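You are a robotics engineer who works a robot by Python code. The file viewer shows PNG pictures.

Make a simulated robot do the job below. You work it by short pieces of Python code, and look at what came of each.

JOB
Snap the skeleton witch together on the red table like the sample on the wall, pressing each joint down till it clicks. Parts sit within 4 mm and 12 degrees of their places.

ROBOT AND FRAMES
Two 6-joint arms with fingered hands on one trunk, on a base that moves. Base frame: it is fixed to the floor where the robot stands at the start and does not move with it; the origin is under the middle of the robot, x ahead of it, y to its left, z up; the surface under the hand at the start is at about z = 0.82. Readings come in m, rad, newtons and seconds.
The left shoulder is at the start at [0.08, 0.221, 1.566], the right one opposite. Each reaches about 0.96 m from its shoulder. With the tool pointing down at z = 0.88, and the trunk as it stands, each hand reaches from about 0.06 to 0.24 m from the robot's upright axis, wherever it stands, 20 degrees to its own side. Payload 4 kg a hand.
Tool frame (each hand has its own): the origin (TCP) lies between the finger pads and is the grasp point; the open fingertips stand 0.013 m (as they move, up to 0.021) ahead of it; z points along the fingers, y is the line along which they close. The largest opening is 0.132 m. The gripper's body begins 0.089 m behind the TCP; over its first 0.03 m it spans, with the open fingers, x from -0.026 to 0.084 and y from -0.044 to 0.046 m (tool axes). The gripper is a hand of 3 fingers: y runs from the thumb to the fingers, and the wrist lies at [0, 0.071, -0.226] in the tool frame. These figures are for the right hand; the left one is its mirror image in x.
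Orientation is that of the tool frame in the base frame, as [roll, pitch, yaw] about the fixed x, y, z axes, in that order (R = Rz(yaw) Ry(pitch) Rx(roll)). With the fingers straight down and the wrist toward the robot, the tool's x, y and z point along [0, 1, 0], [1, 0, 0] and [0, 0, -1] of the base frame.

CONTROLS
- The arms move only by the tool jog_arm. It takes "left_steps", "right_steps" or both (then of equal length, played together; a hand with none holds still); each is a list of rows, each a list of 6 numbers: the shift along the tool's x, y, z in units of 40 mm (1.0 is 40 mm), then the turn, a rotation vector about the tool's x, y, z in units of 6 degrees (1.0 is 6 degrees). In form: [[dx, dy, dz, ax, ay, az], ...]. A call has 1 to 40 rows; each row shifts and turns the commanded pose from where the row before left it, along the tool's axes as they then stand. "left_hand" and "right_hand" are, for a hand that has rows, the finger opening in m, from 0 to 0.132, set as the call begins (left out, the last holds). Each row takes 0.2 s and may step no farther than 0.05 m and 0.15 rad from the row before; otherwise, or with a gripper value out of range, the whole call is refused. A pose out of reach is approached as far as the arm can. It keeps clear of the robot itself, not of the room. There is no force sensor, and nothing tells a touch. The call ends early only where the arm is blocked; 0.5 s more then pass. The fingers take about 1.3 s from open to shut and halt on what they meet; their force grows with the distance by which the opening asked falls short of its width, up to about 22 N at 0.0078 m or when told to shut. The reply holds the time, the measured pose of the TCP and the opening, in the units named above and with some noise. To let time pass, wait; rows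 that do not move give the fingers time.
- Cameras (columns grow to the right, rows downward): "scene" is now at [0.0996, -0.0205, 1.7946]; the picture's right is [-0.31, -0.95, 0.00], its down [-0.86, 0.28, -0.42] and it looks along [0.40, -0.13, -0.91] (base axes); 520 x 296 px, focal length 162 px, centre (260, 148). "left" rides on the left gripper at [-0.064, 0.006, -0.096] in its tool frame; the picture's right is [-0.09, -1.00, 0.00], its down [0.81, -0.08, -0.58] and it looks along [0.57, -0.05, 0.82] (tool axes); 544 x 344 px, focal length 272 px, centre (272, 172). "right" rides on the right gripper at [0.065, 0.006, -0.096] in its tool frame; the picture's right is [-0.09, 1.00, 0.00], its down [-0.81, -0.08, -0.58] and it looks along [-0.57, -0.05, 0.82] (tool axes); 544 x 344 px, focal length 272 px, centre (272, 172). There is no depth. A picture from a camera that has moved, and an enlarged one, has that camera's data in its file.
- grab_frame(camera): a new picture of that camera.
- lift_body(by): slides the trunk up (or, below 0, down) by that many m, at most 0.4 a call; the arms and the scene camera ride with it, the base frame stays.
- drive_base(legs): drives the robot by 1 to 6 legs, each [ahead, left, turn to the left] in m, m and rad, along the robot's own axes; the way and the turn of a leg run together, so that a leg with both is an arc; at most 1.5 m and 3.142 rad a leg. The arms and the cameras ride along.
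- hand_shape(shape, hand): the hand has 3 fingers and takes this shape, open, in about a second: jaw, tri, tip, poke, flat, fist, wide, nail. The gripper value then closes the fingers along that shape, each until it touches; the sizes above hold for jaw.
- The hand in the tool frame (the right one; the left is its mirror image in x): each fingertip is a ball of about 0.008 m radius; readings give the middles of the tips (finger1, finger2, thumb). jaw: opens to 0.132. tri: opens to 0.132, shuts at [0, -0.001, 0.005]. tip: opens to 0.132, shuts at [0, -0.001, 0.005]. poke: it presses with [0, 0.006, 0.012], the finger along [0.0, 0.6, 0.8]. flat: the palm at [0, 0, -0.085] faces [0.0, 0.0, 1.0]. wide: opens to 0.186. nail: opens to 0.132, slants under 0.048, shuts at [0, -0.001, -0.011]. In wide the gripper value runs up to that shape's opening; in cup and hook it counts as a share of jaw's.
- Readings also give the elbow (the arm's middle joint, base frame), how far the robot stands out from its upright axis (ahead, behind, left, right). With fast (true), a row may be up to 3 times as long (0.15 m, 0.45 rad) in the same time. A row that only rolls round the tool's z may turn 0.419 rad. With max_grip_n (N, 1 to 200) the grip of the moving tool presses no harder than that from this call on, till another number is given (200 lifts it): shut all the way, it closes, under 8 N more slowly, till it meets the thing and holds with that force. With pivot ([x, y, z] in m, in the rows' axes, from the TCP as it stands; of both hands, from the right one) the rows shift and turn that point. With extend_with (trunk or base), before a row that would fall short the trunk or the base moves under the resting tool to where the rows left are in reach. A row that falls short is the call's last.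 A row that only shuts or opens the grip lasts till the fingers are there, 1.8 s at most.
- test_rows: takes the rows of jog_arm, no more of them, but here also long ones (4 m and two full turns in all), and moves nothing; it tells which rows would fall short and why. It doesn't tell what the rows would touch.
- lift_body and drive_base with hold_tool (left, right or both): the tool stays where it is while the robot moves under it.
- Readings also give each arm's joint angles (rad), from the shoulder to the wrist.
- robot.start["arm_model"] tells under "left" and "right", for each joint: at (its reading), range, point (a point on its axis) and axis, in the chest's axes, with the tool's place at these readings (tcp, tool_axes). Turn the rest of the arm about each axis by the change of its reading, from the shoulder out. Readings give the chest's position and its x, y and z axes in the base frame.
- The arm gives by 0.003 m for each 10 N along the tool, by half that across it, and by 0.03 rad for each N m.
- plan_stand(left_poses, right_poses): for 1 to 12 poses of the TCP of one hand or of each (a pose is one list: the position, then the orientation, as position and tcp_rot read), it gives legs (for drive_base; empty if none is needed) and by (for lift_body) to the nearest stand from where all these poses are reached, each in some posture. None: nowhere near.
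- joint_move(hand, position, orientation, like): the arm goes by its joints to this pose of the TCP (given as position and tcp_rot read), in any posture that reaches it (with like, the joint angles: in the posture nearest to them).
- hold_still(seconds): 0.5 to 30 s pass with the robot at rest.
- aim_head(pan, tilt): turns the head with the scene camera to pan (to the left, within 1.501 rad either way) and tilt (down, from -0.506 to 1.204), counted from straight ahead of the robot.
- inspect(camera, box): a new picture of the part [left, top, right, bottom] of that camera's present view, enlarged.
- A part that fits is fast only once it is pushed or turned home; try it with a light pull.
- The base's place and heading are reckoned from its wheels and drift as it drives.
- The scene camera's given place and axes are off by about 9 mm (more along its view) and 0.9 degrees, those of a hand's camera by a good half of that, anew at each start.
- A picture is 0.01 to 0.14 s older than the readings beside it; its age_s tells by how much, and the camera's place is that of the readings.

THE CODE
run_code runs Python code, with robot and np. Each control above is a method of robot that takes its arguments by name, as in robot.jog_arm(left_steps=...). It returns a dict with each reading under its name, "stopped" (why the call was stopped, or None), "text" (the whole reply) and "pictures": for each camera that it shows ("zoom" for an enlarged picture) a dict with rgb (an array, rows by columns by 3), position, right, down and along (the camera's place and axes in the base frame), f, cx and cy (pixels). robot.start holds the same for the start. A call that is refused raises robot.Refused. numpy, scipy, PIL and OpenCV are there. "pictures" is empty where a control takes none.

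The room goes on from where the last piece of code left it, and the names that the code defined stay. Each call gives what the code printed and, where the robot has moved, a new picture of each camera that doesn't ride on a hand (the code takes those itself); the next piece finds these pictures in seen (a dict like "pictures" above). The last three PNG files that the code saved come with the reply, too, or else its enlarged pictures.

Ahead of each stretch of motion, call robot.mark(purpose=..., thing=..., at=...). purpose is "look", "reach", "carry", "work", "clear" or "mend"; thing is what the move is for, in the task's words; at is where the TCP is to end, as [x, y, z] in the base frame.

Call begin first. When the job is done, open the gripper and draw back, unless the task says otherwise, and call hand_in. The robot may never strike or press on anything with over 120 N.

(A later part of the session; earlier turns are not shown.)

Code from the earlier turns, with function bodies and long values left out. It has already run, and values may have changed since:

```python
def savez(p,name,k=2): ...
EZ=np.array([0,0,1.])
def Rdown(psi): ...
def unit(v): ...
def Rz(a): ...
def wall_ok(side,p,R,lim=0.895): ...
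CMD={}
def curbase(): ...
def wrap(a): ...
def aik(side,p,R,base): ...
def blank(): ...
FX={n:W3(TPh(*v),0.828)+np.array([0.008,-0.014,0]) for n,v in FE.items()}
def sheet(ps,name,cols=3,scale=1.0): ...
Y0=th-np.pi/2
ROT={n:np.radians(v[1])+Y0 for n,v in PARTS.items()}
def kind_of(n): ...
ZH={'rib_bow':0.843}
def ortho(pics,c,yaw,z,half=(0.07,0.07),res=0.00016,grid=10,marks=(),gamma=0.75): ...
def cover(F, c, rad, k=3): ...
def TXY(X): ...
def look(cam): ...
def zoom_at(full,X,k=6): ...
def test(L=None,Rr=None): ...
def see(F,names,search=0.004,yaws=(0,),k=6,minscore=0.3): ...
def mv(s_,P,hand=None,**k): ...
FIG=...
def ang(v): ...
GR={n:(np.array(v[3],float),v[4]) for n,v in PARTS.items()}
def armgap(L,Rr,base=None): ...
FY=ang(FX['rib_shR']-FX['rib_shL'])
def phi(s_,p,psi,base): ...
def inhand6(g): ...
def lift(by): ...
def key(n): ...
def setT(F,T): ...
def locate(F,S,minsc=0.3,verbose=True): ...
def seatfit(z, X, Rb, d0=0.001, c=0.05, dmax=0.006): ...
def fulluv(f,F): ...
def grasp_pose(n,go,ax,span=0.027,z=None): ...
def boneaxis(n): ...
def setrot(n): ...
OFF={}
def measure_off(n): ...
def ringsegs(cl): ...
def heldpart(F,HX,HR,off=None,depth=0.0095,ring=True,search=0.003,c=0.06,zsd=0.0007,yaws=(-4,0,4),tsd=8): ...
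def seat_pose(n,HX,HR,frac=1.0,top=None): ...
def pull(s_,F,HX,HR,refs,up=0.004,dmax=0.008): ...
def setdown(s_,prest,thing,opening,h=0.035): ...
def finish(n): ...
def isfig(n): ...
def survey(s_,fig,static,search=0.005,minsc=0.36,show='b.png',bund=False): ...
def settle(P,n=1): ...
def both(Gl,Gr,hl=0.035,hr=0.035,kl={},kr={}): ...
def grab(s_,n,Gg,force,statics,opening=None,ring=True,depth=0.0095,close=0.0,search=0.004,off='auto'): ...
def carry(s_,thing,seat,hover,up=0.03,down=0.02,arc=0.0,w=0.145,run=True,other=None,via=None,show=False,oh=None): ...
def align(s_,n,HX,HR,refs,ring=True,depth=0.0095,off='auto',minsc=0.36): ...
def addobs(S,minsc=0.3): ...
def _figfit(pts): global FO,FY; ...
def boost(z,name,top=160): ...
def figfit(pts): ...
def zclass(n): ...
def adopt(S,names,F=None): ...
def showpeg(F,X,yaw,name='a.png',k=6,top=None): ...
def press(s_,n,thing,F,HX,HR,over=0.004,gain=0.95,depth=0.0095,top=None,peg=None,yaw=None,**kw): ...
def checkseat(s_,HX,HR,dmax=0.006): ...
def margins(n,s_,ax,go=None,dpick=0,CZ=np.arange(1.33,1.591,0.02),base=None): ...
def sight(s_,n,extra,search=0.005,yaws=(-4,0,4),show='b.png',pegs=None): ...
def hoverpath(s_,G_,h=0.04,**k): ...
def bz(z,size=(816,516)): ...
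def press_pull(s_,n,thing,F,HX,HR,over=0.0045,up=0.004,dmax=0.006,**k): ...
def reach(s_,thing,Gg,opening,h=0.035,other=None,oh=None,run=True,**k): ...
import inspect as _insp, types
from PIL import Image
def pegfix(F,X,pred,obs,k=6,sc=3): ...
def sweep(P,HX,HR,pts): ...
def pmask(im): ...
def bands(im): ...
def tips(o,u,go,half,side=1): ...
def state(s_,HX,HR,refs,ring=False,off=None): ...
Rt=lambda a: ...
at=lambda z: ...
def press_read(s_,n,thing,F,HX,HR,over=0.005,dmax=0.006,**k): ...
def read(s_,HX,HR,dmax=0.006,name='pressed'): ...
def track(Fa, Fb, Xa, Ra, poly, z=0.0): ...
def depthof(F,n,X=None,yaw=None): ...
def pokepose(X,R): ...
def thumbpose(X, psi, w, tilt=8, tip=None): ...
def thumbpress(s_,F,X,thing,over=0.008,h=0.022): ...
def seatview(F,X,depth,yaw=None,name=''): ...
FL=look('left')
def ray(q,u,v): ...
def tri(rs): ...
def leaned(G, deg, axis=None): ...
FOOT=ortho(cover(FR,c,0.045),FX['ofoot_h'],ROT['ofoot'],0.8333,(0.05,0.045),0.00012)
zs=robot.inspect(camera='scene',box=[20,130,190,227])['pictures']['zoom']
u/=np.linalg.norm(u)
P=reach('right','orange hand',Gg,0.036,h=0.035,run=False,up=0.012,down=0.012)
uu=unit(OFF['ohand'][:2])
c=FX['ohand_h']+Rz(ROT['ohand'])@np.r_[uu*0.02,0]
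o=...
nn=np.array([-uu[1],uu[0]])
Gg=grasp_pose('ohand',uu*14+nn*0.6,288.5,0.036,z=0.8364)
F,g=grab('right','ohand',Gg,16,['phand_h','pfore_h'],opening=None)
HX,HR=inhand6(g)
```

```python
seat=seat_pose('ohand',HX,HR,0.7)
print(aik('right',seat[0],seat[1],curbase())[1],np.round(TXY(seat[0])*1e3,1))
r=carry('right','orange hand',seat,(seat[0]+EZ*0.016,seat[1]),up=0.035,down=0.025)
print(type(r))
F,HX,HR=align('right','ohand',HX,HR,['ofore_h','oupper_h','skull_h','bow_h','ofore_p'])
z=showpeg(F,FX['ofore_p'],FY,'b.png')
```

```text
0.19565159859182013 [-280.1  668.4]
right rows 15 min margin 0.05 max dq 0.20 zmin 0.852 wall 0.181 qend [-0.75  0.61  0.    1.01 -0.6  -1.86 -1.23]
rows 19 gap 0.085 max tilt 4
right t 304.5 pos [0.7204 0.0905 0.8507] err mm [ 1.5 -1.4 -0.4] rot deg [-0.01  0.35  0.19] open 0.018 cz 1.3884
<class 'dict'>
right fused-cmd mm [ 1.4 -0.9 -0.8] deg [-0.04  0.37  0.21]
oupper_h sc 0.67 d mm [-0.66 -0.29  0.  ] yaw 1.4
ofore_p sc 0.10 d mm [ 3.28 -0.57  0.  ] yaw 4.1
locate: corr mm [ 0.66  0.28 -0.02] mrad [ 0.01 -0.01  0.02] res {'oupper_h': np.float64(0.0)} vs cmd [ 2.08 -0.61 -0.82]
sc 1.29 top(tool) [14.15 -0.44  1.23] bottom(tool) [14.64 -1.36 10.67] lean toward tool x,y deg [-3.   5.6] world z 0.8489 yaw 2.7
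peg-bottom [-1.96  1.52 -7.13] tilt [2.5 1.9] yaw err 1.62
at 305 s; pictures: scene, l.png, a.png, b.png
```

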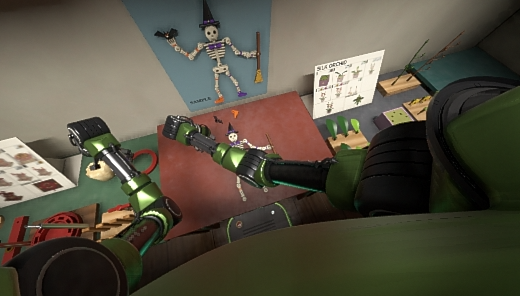

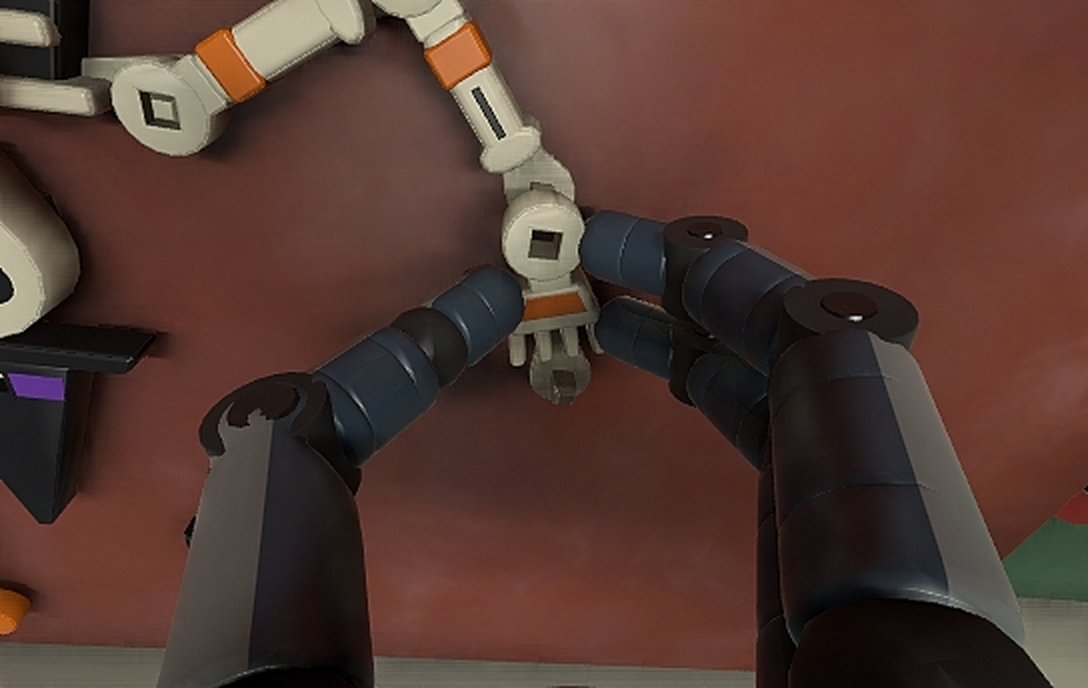

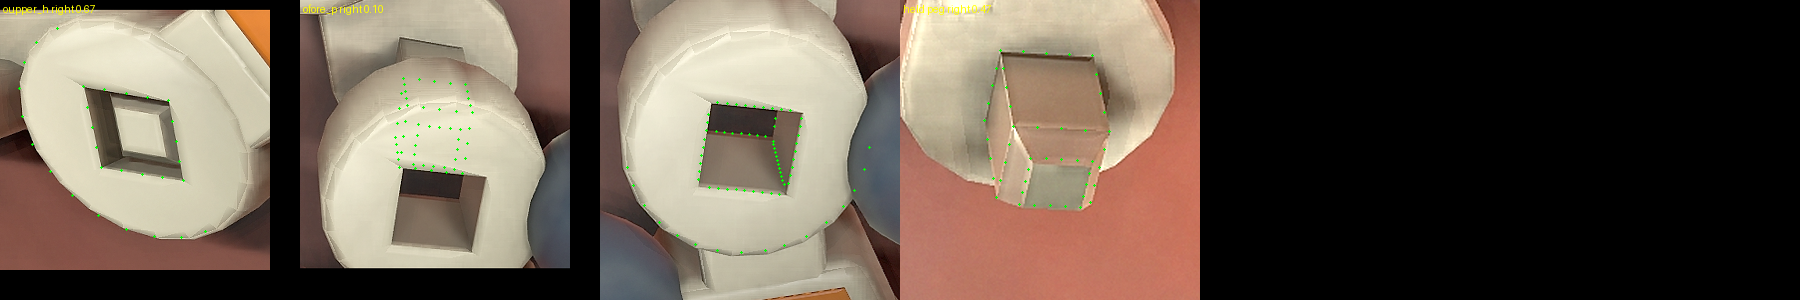

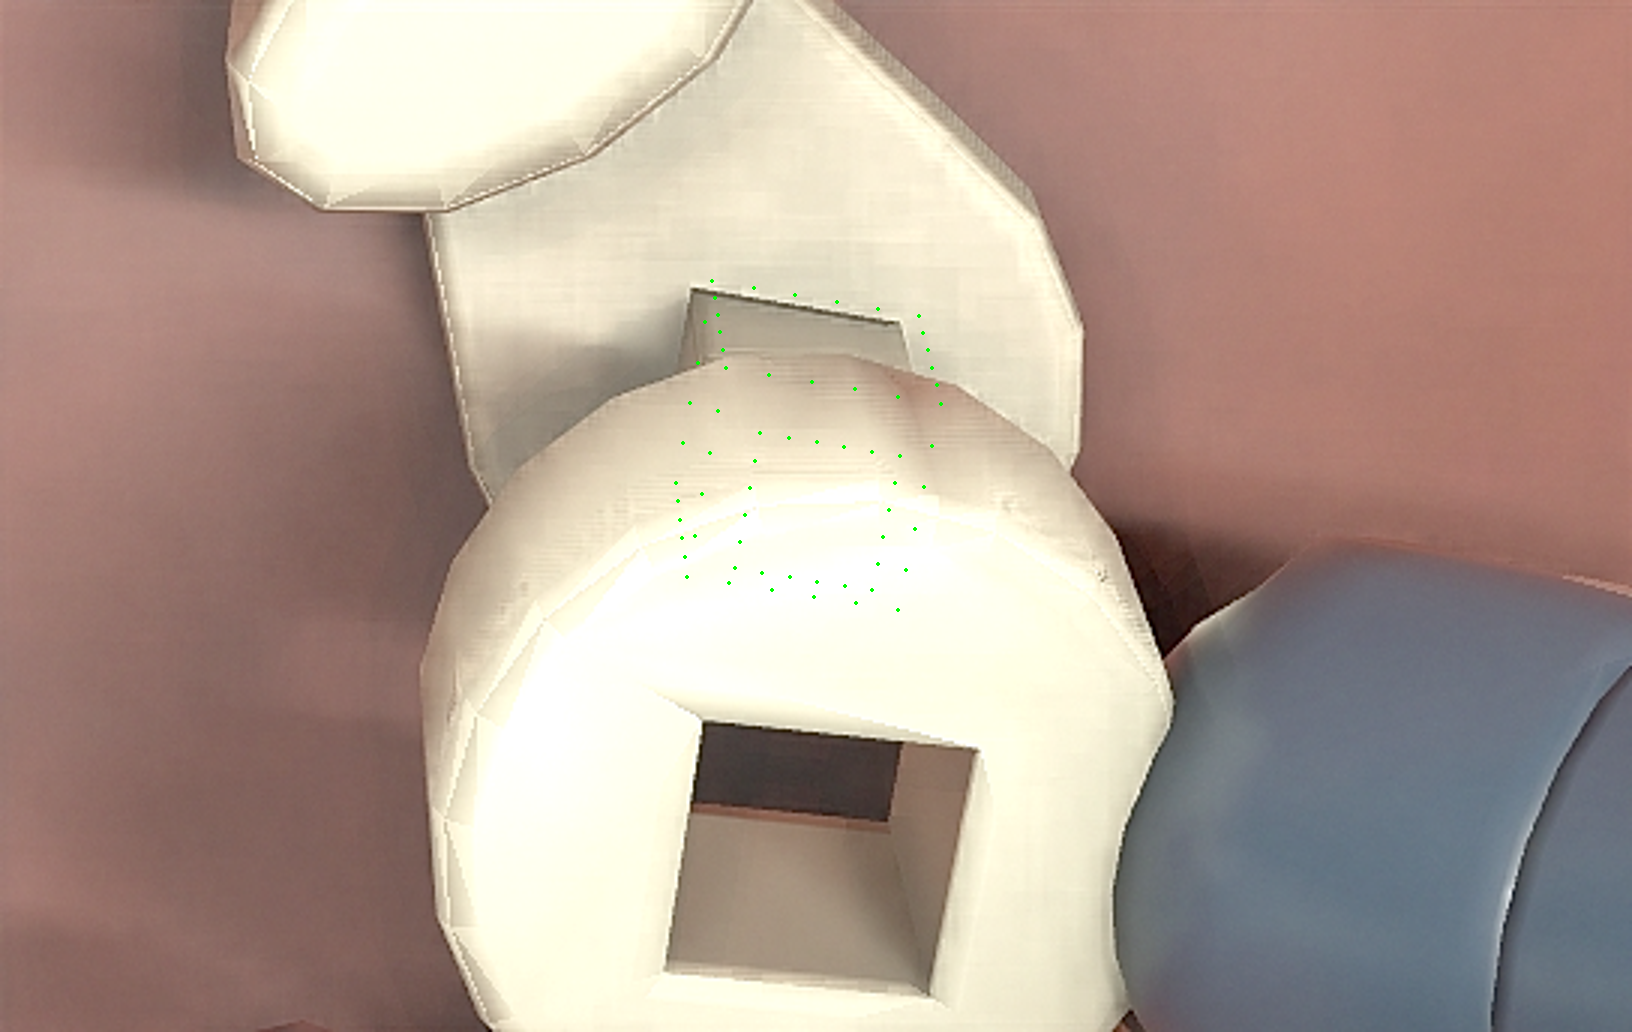

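```python
Xp=pegfix(F,FX['ofore_p'],(815,298),(796,305))
F1,z1,x=press_read('right','ohand','orange hand',F,HX,HR,over=0.0048,peg=Xp)
```

```text
peg shift mm [ 0.14 -0.51  0.  ] (344, 544, 3)
to seat mm 15.47 gap 7.13 shift [-1.7   0.57 -0.  ] yaw -1.6
right t 306.1 pos [0.7189 0.0928 0.8361] err mm [1.7 0.3 5.3] rot deg [ 0.06  0.24 -0.08] open 0.0194 cz 1.3876
right fused-cmd mm [1.  0.4 4.7] deg [-0.02  0.32 -0.11]
seat: peg top 0.70 mm under the rim, side 0.00 mm, sc 0.54, hole sc 0.80
TCP z 0.8355 [[0.0121, 0.0144, 0.0035], [-0.0119, 0.0177, 0.0033], [0.0004, -0.0163, 0.0027]]
at 306 s; pictures: scene, a.png
```

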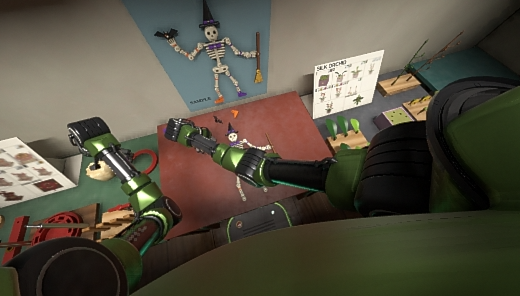

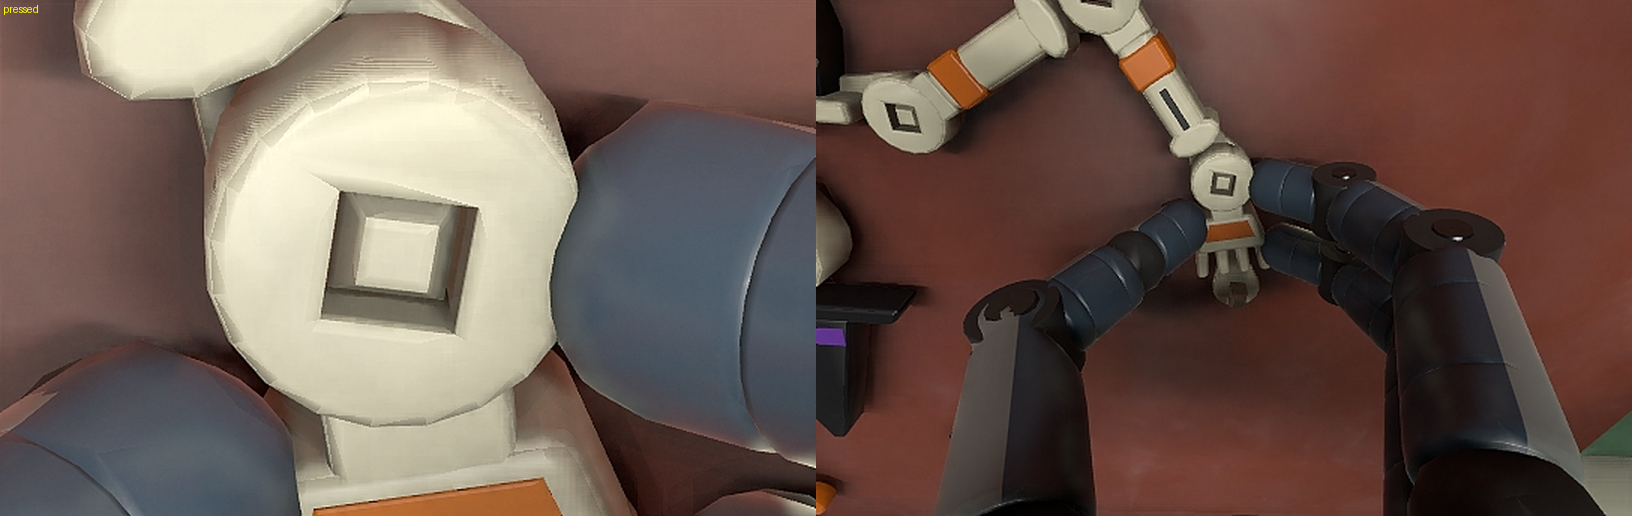

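```python
c=CMD['right']; over=0.0053; h=over+0.003
mv('right',[(c[0]+EZ*x,c[1]) for x in (over*0.8,h*0.85,h,h)])
F2,z2,x2=read('right',HX,HR,name='pulled'); prest=c[0]+EZ*(over-0.0003)
```

```text
right t 307.0 pos [0.7179 0.0924 0.8368] err mm [ 0.7 -0.1 -2.3] rot deg [-0.05  0.35 -0.08] open 0.0188 cz 1.3875
right fused-cmd mm [ 0.6  0.4 -2.8] deg [-0.09  0.43 -0.07]
seat: peg top 0.56 mm under the rim, side 0.02 mm, sc 0.53, hole sc 0.81
TCP z 0.8363 [[0.0121, 0.0144, 0.0035], [-0.0119, 0.0177, 0.0033], [0.0004, -0.0163, 0.0027]]
at 307 s; pictures: scene, a.png
```

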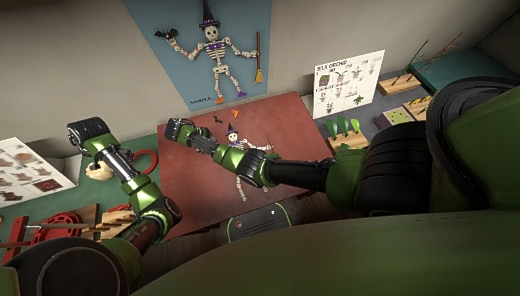

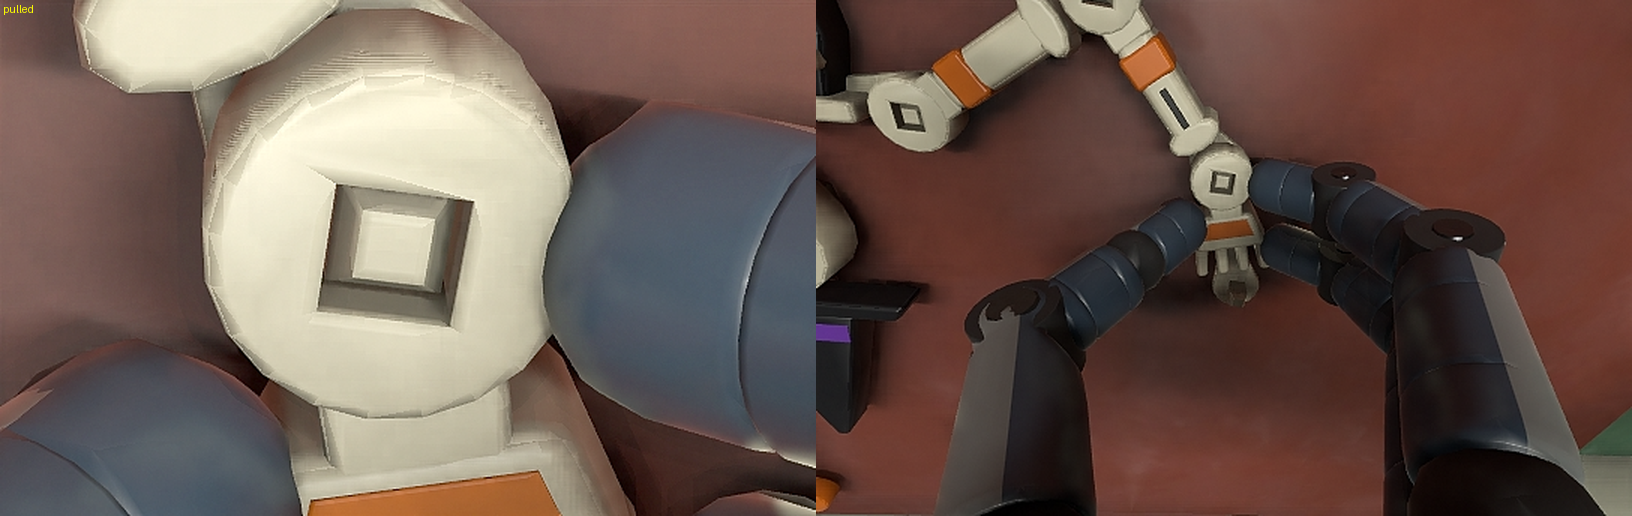

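```python
setdown('right',prest+EZ*0.0015,'orange hand',0.036,h=0.04)
FX['ohand_h'][2]=ZH['ring']; finish('ohand')
F,S=survey('right',['ohand_h','ohand_p','ofore_h','oupper_h','skull_h','bow_h'],[],bund=False)
savez(F,'l.png')
for n in ['ohand_h','ofore_h','oupper_h']: depthof(F,n)
print({k:np.round(np.r_[TXY(FX[k]),FX[k][2]]*1e3,1) for k in ['ohand_h','ohand_p','bat_h']}, np.degrees(wrap(ROT['bat']-Y0)), GR['bat'])
```

```text
right t 307.5 pos [0.7179 0.0921 0.8368] err mm [ 0.7 -0.4 -0.5] rot deg [-0.05  0.35 -0.2 ] open 0.0188 cz 1.3877
right t 309.9 pos [0.7171 0.0925 0.8774] err mm [-0.1  0.   0.1] rot deg [-0.17  0.53 -0.08] open 0.0368 cz 1.3877
figure at [-139.1  649.7] yaw 1.09 {'rib_shL': [0.0, 0.0], 'rib_neck': [0.0, 0.0]}
right fused-cmd mm [-0.4  0.1 -1.2] deg [-0.13  0.5  -0.08]
ohand_h sc 0.64 d mm [-0.98 -0.54  0.  ] yaw 1.0
ohand_p sc 0.30 d mm [-1.09 -0.93  0.  ] yaw 0.8
oupper_h sc 0.68 d mm [-1.15 -0.7   0.  ] yaw 1.5
skull_h sc 0.41 d mm [-0.88 -0.81  0.  ] yaw 0.7
figure at [-138.2  648.9] yaw 1.13 {'ohand_h': [0.08, 0.13], 'oupper_h': [-0.15, -0.0], 'skull_h': [0.08, -0.13]}
ohand_h seat: peg top 0.40 mm under the rim, side 0.21 mm, sc 0.50, hole sc 0.87
ofore_h not in view
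oupper_h seat: peg top 0.75 mm under the rim, side -0.00 mm, sc 0.44, hole sc 0.85
{'ohand_h': array([-275.1,  653.7,  833.4]), 'ohand_p': array([-289.3,  699.3,  832.3]), 'bat_h': array([-200.2,  827.3,  835. ])} -59.999999999999986 (array([0., 5.]), 0)
at 310 s; pictures: scene, b.png, l.png
```

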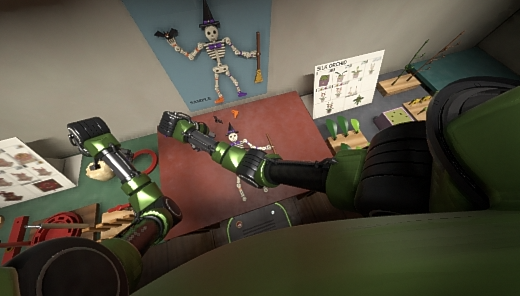

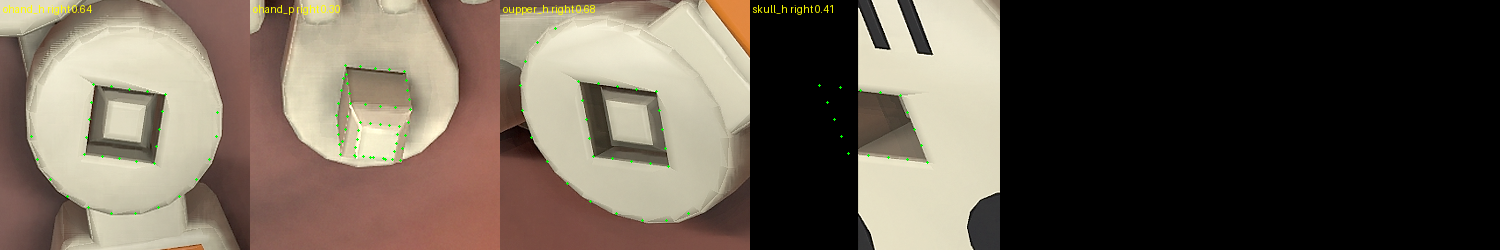

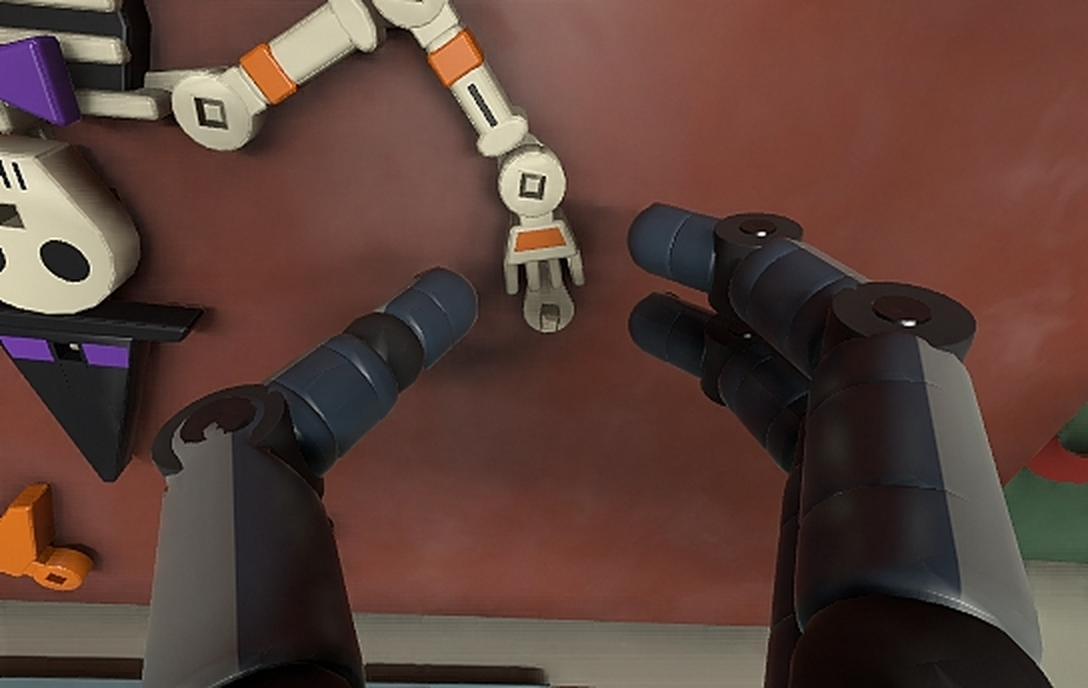

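```python
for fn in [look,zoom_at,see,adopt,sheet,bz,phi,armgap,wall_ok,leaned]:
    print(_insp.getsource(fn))
FS=look('scene'); z=zoom_at(FS,FX['bat_h'],6); z['name']='bat'
zs=robot.inspect(camera='scene',box=[140,10,227,60])['pictures']['zoom']
FL=look('left')
sheet([dict(rgb=np.array(Image.fromarray(z['rgb']).resize((1040,592),Image.BICUBIC))),dict(rgb=np.array(Image.fromarray(zs['rgb']).resize((1040,592),Image.BICUBIC)))],'a.png',2)
savez(FL,'l.png')
```

```text
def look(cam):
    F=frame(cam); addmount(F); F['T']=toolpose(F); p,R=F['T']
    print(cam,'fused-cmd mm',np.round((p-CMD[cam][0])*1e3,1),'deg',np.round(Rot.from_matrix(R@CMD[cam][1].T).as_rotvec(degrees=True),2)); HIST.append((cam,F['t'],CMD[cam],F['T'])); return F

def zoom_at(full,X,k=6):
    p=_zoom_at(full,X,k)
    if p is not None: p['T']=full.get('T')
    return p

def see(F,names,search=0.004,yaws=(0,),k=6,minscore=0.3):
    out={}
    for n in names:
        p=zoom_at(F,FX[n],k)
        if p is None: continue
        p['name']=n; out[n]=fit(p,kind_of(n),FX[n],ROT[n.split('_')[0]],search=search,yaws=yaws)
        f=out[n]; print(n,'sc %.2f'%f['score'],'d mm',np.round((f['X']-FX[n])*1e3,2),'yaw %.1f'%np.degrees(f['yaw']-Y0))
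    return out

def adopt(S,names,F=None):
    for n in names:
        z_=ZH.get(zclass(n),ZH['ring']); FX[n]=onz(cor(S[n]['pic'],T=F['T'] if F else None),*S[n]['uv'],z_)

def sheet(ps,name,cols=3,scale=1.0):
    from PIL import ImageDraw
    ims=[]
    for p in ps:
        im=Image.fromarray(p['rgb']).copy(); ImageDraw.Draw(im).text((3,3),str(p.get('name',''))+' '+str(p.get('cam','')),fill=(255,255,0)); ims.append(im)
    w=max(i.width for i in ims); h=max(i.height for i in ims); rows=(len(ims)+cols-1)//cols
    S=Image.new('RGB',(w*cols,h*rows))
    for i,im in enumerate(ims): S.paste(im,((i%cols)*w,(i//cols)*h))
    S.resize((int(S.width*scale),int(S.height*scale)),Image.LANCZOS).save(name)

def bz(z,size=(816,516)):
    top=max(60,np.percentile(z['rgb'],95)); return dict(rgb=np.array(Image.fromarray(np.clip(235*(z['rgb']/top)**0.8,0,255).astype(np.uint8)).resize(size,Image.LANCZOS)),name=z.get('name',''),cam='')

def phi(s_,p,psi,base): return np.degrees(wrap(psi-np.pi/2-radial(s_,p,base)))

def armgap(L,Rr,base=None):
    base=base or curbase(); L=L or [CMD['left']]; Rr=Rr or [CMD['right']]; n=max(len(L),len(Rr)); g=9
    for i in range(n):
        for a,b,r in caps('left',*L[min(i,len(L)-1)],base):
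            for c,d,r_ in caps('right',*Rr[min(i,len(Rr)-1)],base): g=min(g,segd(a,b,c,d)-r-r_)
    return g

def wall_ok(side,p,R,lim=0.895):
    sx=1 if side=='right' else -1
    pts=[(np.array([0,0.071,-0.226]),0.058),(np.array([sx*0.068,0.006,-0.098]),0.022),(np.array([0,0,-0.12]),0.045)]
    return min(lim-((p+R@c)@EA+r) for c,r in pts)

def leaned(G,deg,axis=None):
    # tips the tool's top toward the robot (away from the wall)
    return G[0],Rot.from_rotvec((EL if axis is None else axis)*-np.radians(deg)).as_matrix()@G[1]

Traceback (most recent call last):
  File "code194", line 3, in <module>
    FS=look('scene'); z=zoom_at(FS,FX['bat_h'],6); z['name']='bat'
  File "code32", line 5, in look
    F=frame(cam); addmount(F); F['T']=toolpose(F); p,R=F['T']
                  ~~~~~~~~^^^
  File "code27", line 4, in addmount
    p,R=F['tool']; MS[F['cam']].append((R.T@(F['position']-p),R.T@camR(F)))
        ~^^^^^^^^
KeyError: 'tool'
at 310 s; pictures: none, as the robot has not moved
```

```python
za=robot.inspect(camera='scene',box=[185,100,272,150])['pictures']['zoom']
zs=robot.inspect(camera='scene',box=[140,10,227,60])['pictures']['zoom']
FL=look('left')
up_=lambda z:dict(rgb=np.array(Image.fromarray(z['rgb']).resize((900,515),Image.BICUBIC)))
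sheet([up_(za),up_(zs)],'a.png',2)
savez(FL,'l.png')
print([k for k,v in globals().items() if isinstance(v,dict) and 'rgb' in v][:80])
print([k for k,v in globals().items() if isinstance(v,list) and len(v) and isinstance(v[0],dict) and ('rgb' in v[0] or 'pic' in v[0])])
```

```text
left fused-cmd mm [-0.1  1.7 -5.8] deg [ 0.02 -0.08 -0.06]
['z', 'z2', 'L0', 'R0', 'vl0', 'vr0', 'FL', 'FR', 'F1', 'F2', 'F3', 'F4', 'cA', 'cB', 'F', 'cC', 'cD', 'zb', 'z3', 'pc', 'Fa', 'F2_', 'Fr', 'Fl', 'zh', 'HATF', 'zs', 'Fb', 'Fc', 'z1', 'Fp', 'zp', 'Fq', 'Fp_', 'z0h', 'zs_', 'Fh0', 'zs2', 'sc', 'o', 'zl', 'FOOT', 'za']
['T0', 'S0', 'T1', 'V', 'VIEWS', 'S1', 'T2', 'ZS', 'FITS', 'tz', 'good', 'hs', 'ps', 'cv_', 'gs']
at 310 s; pictures: a.png, l.png
```

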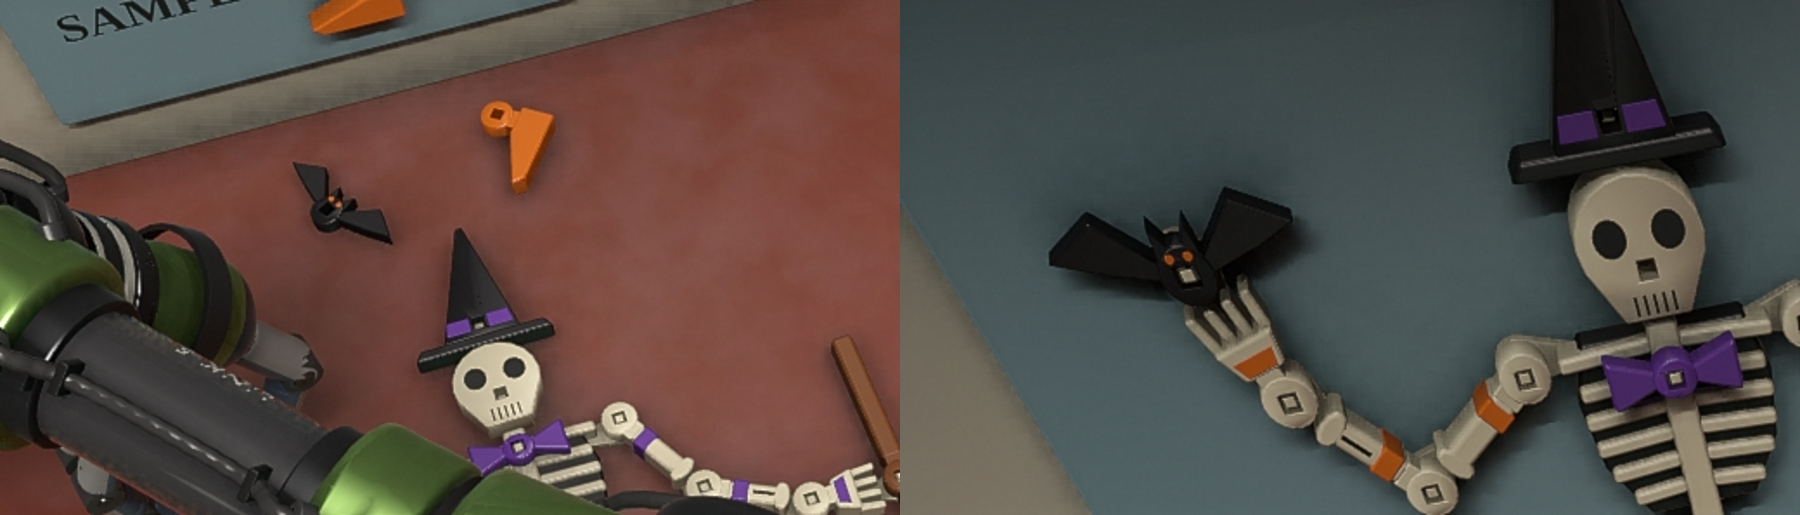

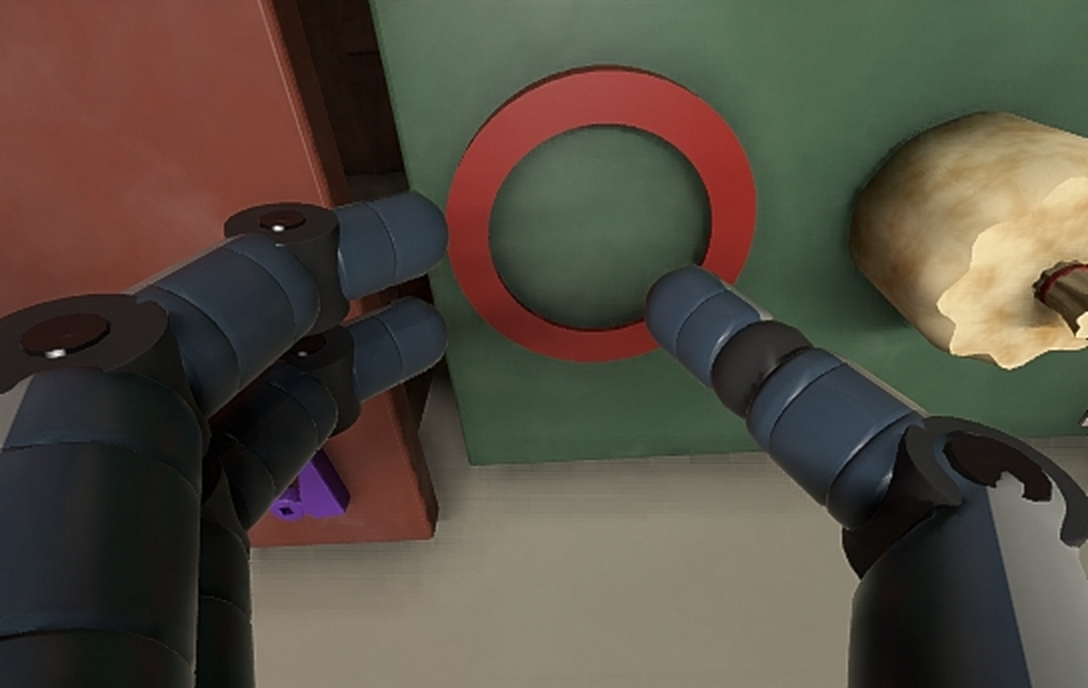

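```python
acc=[robot.inspect(camera='scene',box=[185,100,272,150])['pictures']['zoom'] for i in range(8)]
za=dict(acc[0]); za['rgb']=np.mean([a['rgb'] for a in acc],0).astype(np.uint8); za['cam']='scene'
try:
    o=ortho([za],FX['bat_h'],ROT['bat'],0.830,half=(0.06,0.045),res=0.0001,gamma=0.55)
    Image.fromarray(o['rgb']).save('a.png')
except Exception as e:
    import traceback; traceback.print_exc(); blank()
```

```text
at 310 s; pictures: a.png
```

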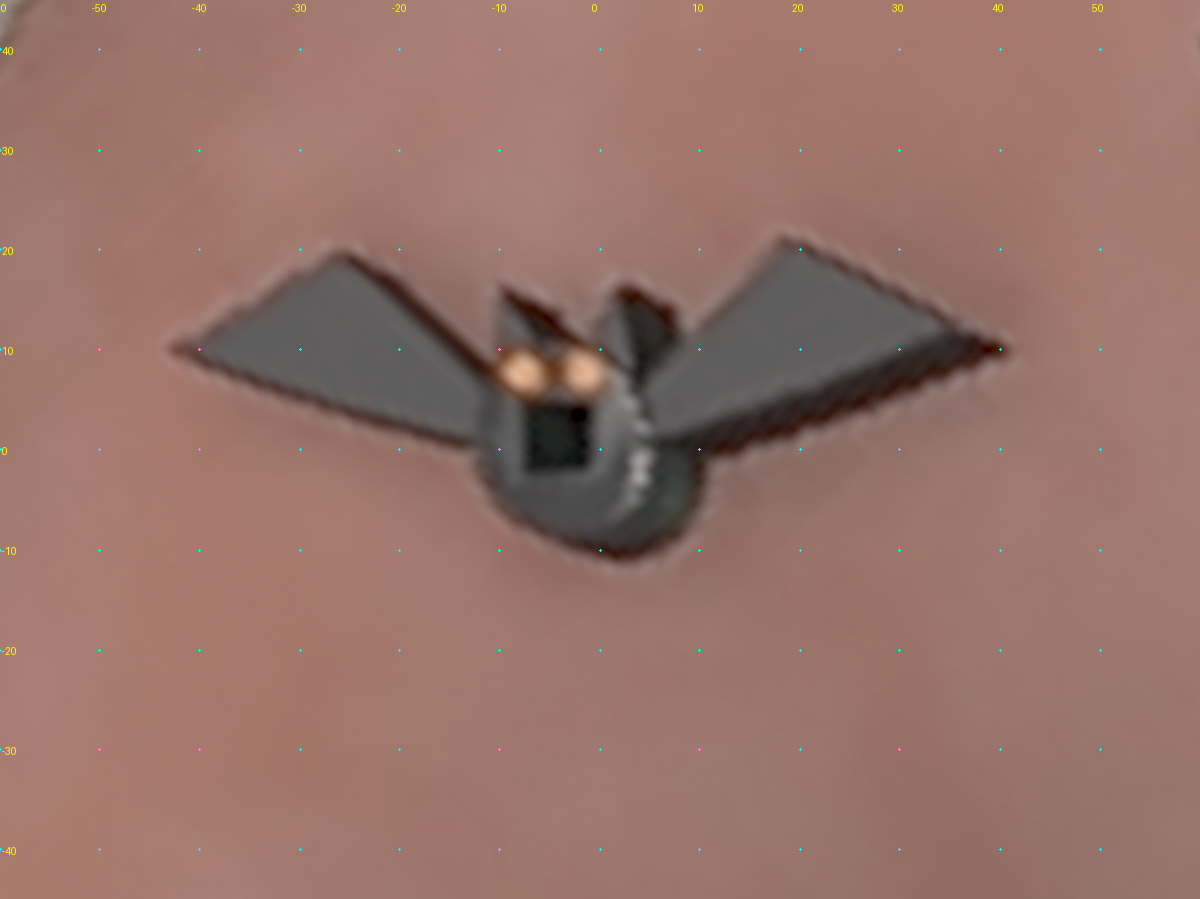

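```python
e_=np.array([-0.935,0.355]); n_=np.array([0.355,0.935]); root=np.array([-8.,-1])
gob=root+e_*17.5+n_*6.8; print(gob)
ROT['bat']=Y0+np.radians(-58.5)
for s_ in ('right','left'): margins('bat',s_,339,go=gob,CZ=np.arange(1.36,1.521,0.02))
print(ZH, zclass('bat_h'), kind_of('bat_h')); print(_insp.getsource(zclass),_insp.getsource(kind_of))
Gg=grasp_pose('bat',gob,339,0.030,z=0.8348)
P=reach('right','bat',Gg,0.036,h=0.035,run=False,up=0.008,down=0.01)
print(np.round([np.r_[TXY(p),p[2]]*1e3 for p,R in P]).astype(int).tolist(), test(None,P))
blank()
```

```text
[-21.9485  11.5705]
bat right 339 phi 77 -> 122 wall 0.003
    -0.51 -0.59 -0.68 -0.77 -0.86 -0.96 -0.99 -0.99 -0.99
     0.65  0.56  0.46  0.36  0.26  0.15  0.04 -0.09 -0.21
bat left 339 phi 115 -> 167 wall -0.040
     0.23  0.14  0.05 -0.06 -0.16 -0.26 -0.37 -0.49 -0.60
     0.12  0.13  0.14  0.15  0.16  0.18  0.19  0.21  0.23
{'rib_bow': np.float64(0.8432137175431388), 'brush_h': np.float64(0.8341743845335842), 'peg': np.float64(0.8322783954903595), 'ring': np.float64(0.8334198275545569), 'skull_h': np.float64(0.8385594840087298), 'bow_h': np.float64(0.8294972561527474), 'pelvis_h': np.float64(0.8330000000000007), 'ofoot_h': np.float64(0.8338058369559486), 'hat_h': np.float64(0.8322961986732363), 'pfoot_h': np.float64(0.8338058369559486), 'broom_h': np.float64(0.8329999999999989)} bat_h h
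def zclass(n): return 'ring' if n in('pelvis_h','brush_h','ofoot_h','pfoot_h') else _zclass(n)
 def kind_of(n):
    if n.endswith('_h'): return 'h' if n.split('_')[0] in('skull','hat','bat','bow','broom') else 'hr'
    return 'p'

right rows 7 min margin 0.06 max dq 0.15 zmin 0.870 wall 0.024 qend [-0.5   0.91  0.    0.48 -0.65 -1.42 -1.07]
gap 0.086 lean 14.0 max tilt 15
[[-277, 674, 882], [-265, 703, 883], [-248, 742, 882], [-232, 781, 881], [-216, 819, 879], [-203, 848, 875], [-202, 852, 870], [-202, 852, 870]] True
at 310 s; pictures: scene, _.png
```

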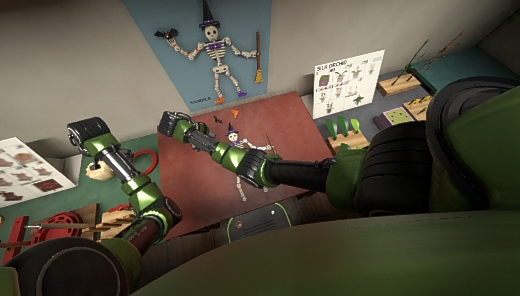

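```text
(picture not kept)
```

```python
base=curbase(); print(base)
def wall2(side,p,R):
    return wall_ok(side,p,R,0.914)
for s_ in ('right','left'):
    print(s_)
    for ax in range(0,360,15):
        out=[]
        for go in (np.array([-18.,10]),np.array([18.,10])):
            a=FX['bat_h']+Rz(ROT['bat'])@np.r_[go,0]/1000; b=FX['ohand_p']+Rz(FY)@np.r_[go,0]/1000; a[2]=0.835; b[2]=0.845
            p1,p2=ROT['bat']+np.radians(ax),FY+np.radians(ax)
            out.append('pick %s wall %6.3f place %s'%(' '.join('%5.2f'%max(-.99,aik(s_,a,Rdown(p1),(*base[:3],cz))[1]) for cz in (1.30,1.345,1.388,1.44)),wall2(s_,a,Rdown(p1)),' '.join('%5.2f'%max(-.99,aik(s_,b,Rdown(p2),(*base[:3],cz))[1]) for cz in (1.345,1.388,1.44,1.5))))
        print('%3d'%ax,' | '.join(out))
blank()
```

```text
(0.1732, 0.1122, -0.276, 1.3877)
right
  0 pick -0.02 -0.18 -0.36 -0.60 wall  0.021 place  0.60  0.66  0.46  0.11 | pick  0.33  0.16 -0.04 -0.29 wall  0.052 place  0.53  0.59  0.65  0.29
 15 pick  0.16 -0.01 -0.20 -0.44 wall  0.021 place  0.31  0.35  0.41  0.19 | pick  0.50  0.32  0.14 -0.13 wall  0.052 place  0.24  0.28  0.33  0.36
 30 pick  0.32  0.15 -0.05 -0.30 wall  0.021 place -0.01  0.00  0.02  0.07 | pick  0.65  0.48  0.28  0.02 wall  0.052 place -0.07 -0.06 -0.05 -0.03
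 45 pick  0.45  0.27  0.09 -0.18 wall  0.021 place  0.05  0.07  0.10  0.16 | pick  0.58  0.60  0.40  0.14 wall  0.052 place  0.11  0.13  0.17  0.23
 60 pick  0.33  0.36  0.17 -0.09 wall  0.021 place  0.37  0.41  0.48  0.18 | pick  0.29  0.33  0.38  0.22 wall  0.052 place  0.41  0.46  0.53  0.33
 75 pick  0.00  0.02  0.04 -0.05 wall  0.021 place  0.65  0.71  0.44  0.09 | pick -0.01 -0.00  0.01  0.04 wall  0.052 place  0.69  0.75  0.59  0.24
 90 pick  0.05  0.07  0.10 -0.05 wall  0.014 place  0.64  0.58  0.32 -0.03 | pick  0.05  0.07  0.09  0.13 wall  0.044 place  0.58  0.68  0.46  0.12
105 pick  0.37  0.35  0.17 -0.10 wall -0.001 place  0.51  0.43  0.17 -0.17 | pick  0.35  0.40  0.45  0.21 wall  0.030 place  0.44  0.54  0.32 -0.03
120 pick  0.43  0.26  0.07 -0.19 wall -0.013 place  0.38  0.27  0.02 -0.32 | pick  0.64  0.58  0.38  0.12 wall  0.018 place  0.31  0.41  0.16 -0.18
135 pick  0.30  0.13 -0.06 -0.31 wall -0.021 place  0.27  0.10 -0.15 -0.47 | pick  0.62  0.45  0.26 -0.00 wall  0.010 place  0.19  0.26  0.00 -0.33
150 pick  0.14 -0.04 -0.22 -0.46 wall -0.024 place  0.13 -0.06 -0.30 -0.61 | pick  0.46  0.29  0.10 -0.16 wall  0.007 place  0.08  0.11 -0.15 -0.47
165 pick -0.05 -0.21 -0.38 -0.62 wall -0.023 place -0.01 -0.19 -0.43 -0.74 | pick  0.29  0.12 -0.07 -0.32 wall  0.008 place  0.01 -0.03 -0.27 -0.59
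180 pick -0.22 -0.38 -0.55 -0.78 wall -0.029 place -0.13 -0.30 -0.53 -0.84 | pick  0.12 -0.06 -0.23 -0.48 wall  0.002 place -0.02 -0.13 -0.37 -0.68
195 pick -0.38 -0.54 -0.70 -0.93 wall -0.043 place -0.20 -0.37 -0.60 -0.91 | pick -0.05 -0.21 -0.39 -0.63 wall -0.013 place -0.02 -0.20 -0.43 -0.74
210 pick -0.53 -0.68 -0.84 -0.99 wall -0.054 place -0.24 -0.41 -0.64 -0.94 | pick -0.19 -0.35 -0.52 -0.76 wall -0.024 place -0.05 -0.22 -0.46 -0.77
225 pick -0.64 -0.79 -0.95 -0.99 wall -0.061 place -0.24 -0.40 -0.64 -0.94 | pick -0.31 -0.46 -0.63 -0.86 wall -0.030 place -0.04 -0.21 -0.45 -0.76
240 pick -0.72 -0.87 -0.99 -0.99 wall -0.063 place -0.19 -0.36 -0.59 -0.90 | pick -0.38 -0.54 -0.70 -0.93 wall -0.032 place -0.01 -0.16 -0.40 -0.71
255 pick -0.76 -0.90 -0.99 -0.99 wall -0.060 place -0.11 -0.28 -0.52 -0.82 | pick -0.42 -0.57 -0.74 -0.97 wall -0.029 place -0.01 -0.08 -0.32 -0.63
270 pick -0.75 -0.90 -0.99 -0.99 wall -0.052 place  0.02 -0.17 -0.41 -0.72 | pick -0.41 -0.57 -0.74 -0.96 wall -0.022 place  0.05  0.05 -0.21 -0.52
285 pick -0.71 -0.86 -0.99 -0.99 wall -0.041 place  0.16 -0.03 -0.27 -0.59 | pick -0.37 -0.52 -0.69 -0.92 wall -0.010 place  0.14  0.19 -0.07 -0.39
300 pick -0.63 -0.78 -0.94 -0.99 wall -0.026 place  0.29  0.14 -0.12 -0.44 | pick -0.29 -0.44 -0.61 -0.84 wall  0.005 place  0.25  0.35  0.09 -0.25
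315 pick -0.51 -0.66 -0.82 -0.99 wall -0.008 place  0.41  0.30  0.05 -0.29 | pick -0.17 -0.33 -0.50 -0.73 wall  0.022 place  0.38  0.48  0.25 -0.10
330 pick -0.36 -0.52 -0.68 -0.91 wall  0.010 place  0.53  0.46  0.20 -0.14 | pick -0.02 -0.18 -0.36 -0.60 wall  0.041 place  0.52  0.62  0.40  0.06
345 pick -0.20 -0.35 -0.53 -0.76 wall  0.021 place  0.66  0.61  0.34  0.00 | pick  0.15 -0.02 -0.20 -0.45 wall  0.052 place  0.65  0.75  0.54  0.19
left
  0 pick  0.71  0.53  0.34  0.07 wall -0.011 place  0.04  0.06  0.08  0.11 | pick  0.65  0.71  0.56  0.29 wall  0.020 place  0.12  0.14  0.18  0.22
 15 pick  0.44  0.49  0.44  0.17 wall  0.002 place  0.33  0.37  0.42  0.50 | pick  0.37  0.42  0.47  0.39 wall  0.032 place  0.40  0.45  0.51  0.60
 30 pick  0.13  0.16  0.19  0.23 wall  0.017 place  0.59  0.65  0.72  0.83 | pick  0.08  0.10  0.12  0.16 wall  0.048 place  0.57  0.68  0.80  0.91
 45 pick -0.10 -0.10 -0.09 -0.08 wall  0.021 place  0.47  0.57  0.69  0.84 | pick -0.05 -0.04 -0.03 -0.02 wall  0.052 place  0.44  0.54  0.66  0.80
 60 pick  0.21  0.25  0.29  0.22 wall  0.021 place  0.33  0.42  0.54  0.68 | pick  0.25  0.28  0.32  0.39 wall  0.052 place  0.30  0.39  0.50  0.65
 75 pick  0.51  0.56  0.42  0.15 wall  0.021 place  0.18  0.27  0.38  0.53 | pick  0.53  0.59  0.61  0.34 wall  0.052 place  0.15  0.24  0.35  0.50
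 90 pick  0.67  0.50  0.30  0.04 wall  0.021 place  0.03  0.12  0.24  0.39 | pick  0.62  0.69  0.49  0.22 wall  0.052 place  0.00  0.09  0.21  0.37
105 pick  0.53  0.35  0.16 -0.10 wall  0.021 place -0.11 -0.01  0.11  0.28 | pick  0.49  0.54  0.35  0.09 wall  0.052 place -0.13 -0.04  0.09  0.27
120 pick  0.36  0.19  0.00 -0.26 wall  0.021 place -0.23 -0.13  0.00  0.20 | pick  0.37  0.38  0.19 -0.08 wall  0.052 place -0.25 -0.15 -0.01  0.20
135 pick  0.18  0.02 -0.17 -0.42 wall  0.021 place -0.34 -0.23 -0.08  0.14 | pick  0.25  0.21  0.02 -0.24 wall  0.052 place -0.35 -0.24 -0.08  0.11
150 pick  0.02 -0.16 -0.33 -0.57 wall  0.006 place -0.41 -0.30 -0.14  0.11 | pick  0.14  0.05 -0.14 -0.39 wall  0.037 place -0.41 -0.29 -0.13  0.06
165 pick -0.15 -0.30 -0.48 -0.71 wall -0.012 place -0.45 -0.33 -0.16  0.10 | pick  0.07 -0.11 -0.28 -0.52 wall  0.019 place -0.44 -0.32 -0.14  0.04
180 pick -0.27 -0.43 -0.60 -0.83 wall -0.029 place -0.45 -0.33 -0.16  0.10 | pick -0.06 -0.22 -0.40 -0.64 wall  0.002 place -0.43 -0.30 -0.13  0.05
195 pick -0.37 -0.52 -0.69 -0.92 wall -0.043 place -0.40 -0.29 -0.13  0.11 | pick -0.15 -0.31 -0.48 -0.72 wall -0.013 place -0.37 -0.25 -0.10  0.10
210 pick -0.42 -0.58 -0.74 -0.97 wall -0.054 place -0.32 -0.21 -0.07  0.15 | pick -0.20 -0.36 -0.53 -0.76 wall -0.024 place -0.28 -0.18 -0.03  0.17
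225 pick -0.44 -0.59 -0.76 -0.99 wall -0.061 place -0.21 -0.11  0.02  0.21 | pick -0.21 -0.37 -0.54 -0.77 wall -0.030 place -0.17 -0.07  0.06  0.25
240 pick -0.41 -0.57 -0.73 -0.96 wall -0.063 place -0.08  0.01  0.13  0.30 | pick -0.18 -0.33 -0.51 -0.74 wall -0.032 place -0.03  0.06  0.18  0.34
255 pick -0.35 -0.50 -0.67 -0.90 wall -0.060 place  0.06  0.15  0.27  0.42 | pick -0.10 -0.26 -0.44 -0.68 wall -0.029 place  0.11  0.20  0.31  0.47
270 pick -0.24 -0.40 -0.57 -0.80 wall -0.052 place  0.21  0.30  0.41  0.56 | pick  0.01 -0.16 -0.34 -0.58 wall -0.022 place  0.26  0.35  0.46  0.61
285 pick -0.11 -0.27 -0.44 -0.68 wall -0.041 place  0.36  0.45  0.57  0.71 | pick  0.11 -0.03 -0.21 -0.45 wall -0.010 place  0.40  0.50  0.62  0.76
300 pick  0.06 -0.12 -0.29 -0.53 wall -0.026 place  0.50  0.60  0.72  0.87 | pick  0.20  0.14 -0.05 -0.30 wall  0.005 place  0.54  0.64  0.77  0.92
315 pick  0.23  0.06 -0.13 -0.38 wall -0.023 place  0.54  0.60  0.67  0.77 | pick  0.31  0.31  0.12 -0.15 wall  0.007 place  0.47  0.52  0.59  0.69
330 pick  0.40  0.23  0.04 -0.22 wall -0.024 place  0.27  0.31  0.36  0.43 | pick  0.44  0.47  0.28  0.02 wall  0.007 place  0.20  0.23  0.27  0.33
345 pick  0.57  0.39  0.20 -0.07 wall -0.019 place -0.02 -0.01  0.01  0.03 | pick  0.57  0.63  0.43  0.17 wall  0.011 place -0.10 -0.10 -0.09 -0.08
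at 310 s; pictures: _.png
```

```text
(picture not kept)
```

```python
print(np.degrees(wrap(ROT['ofoot']-Y0)), FIG['oshin_p'], np.round(TXY(FX['oshin_p'])*1e3,1), np.round(TXY(FX['pshin_p'])*1e3,1))
gof=np.array([-18.,-22.5])
for dp in (0,-10,-15,-20,-25):
    G_=grasp_pose('ofoot',gof,dp,0.034,z=0.8356)
    print(dp,['%d: wall %.3f m %.2f'%(l,wall_ok('right',*leaned(G_,l),0.90),aik('right',*leaned(G_,l),curbase())[1]) for l in (0,3,6,9)])
margins('ofoot','right',0,go=gof,dpick=-15,CZ=np.arange(1.36,1.521,0.02))
print(FOOT.keys())
Image.fromarray(FOOT['rgb']).save('a.png')
```

```text
53.70000000000002 (np.float64(-36.065524110888035), np.float64(-283.6313572587038)) [-168.7  364.7] [-64.8 371.7]
0 ['0: wall -0.007 m 0.48', '3: wall -0.002 m 0.57', '6: wall 0.003 m 0.66', '9: wall 0.009 m 0.74']
-10 ['0: wall 0.001 m 0.54', '3: wall 0.006 m 0.55', '6: wall 0.011 m 0.56', '9: wall 0.017 m 0.57']
-15 ['0: wall 0.006 m 0.43', '3: wall 0.011 m 0.44', '6: wall 0.016 m 0.45', '9: wall 0.021 m 0.46']
-20 ['0: wall 0.010 m 0.32', '3: wall 0.016 m 0.33', '6: wall 0.021 m 0.33', '9: wall 0.026 m 0.34']
-25 ['0: wall 0.016 m 0.20', '3: wall 0.021 m 0.21', '6: wall 0.026 m 0.21', '9: wall 0.031 m 0.22']
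ofoot right 0 phi -155 -> 117 wall 0.008
     0.41  0.44  0.46  0.45  0.34  0.23  0.11 -0.02 -0.14
     0.33  0.37  0.42  0.47  0.51  0.51  0.51  0.51  0.51
dict_keys(['rgb'])
at 310 s; pictures: a.png
```

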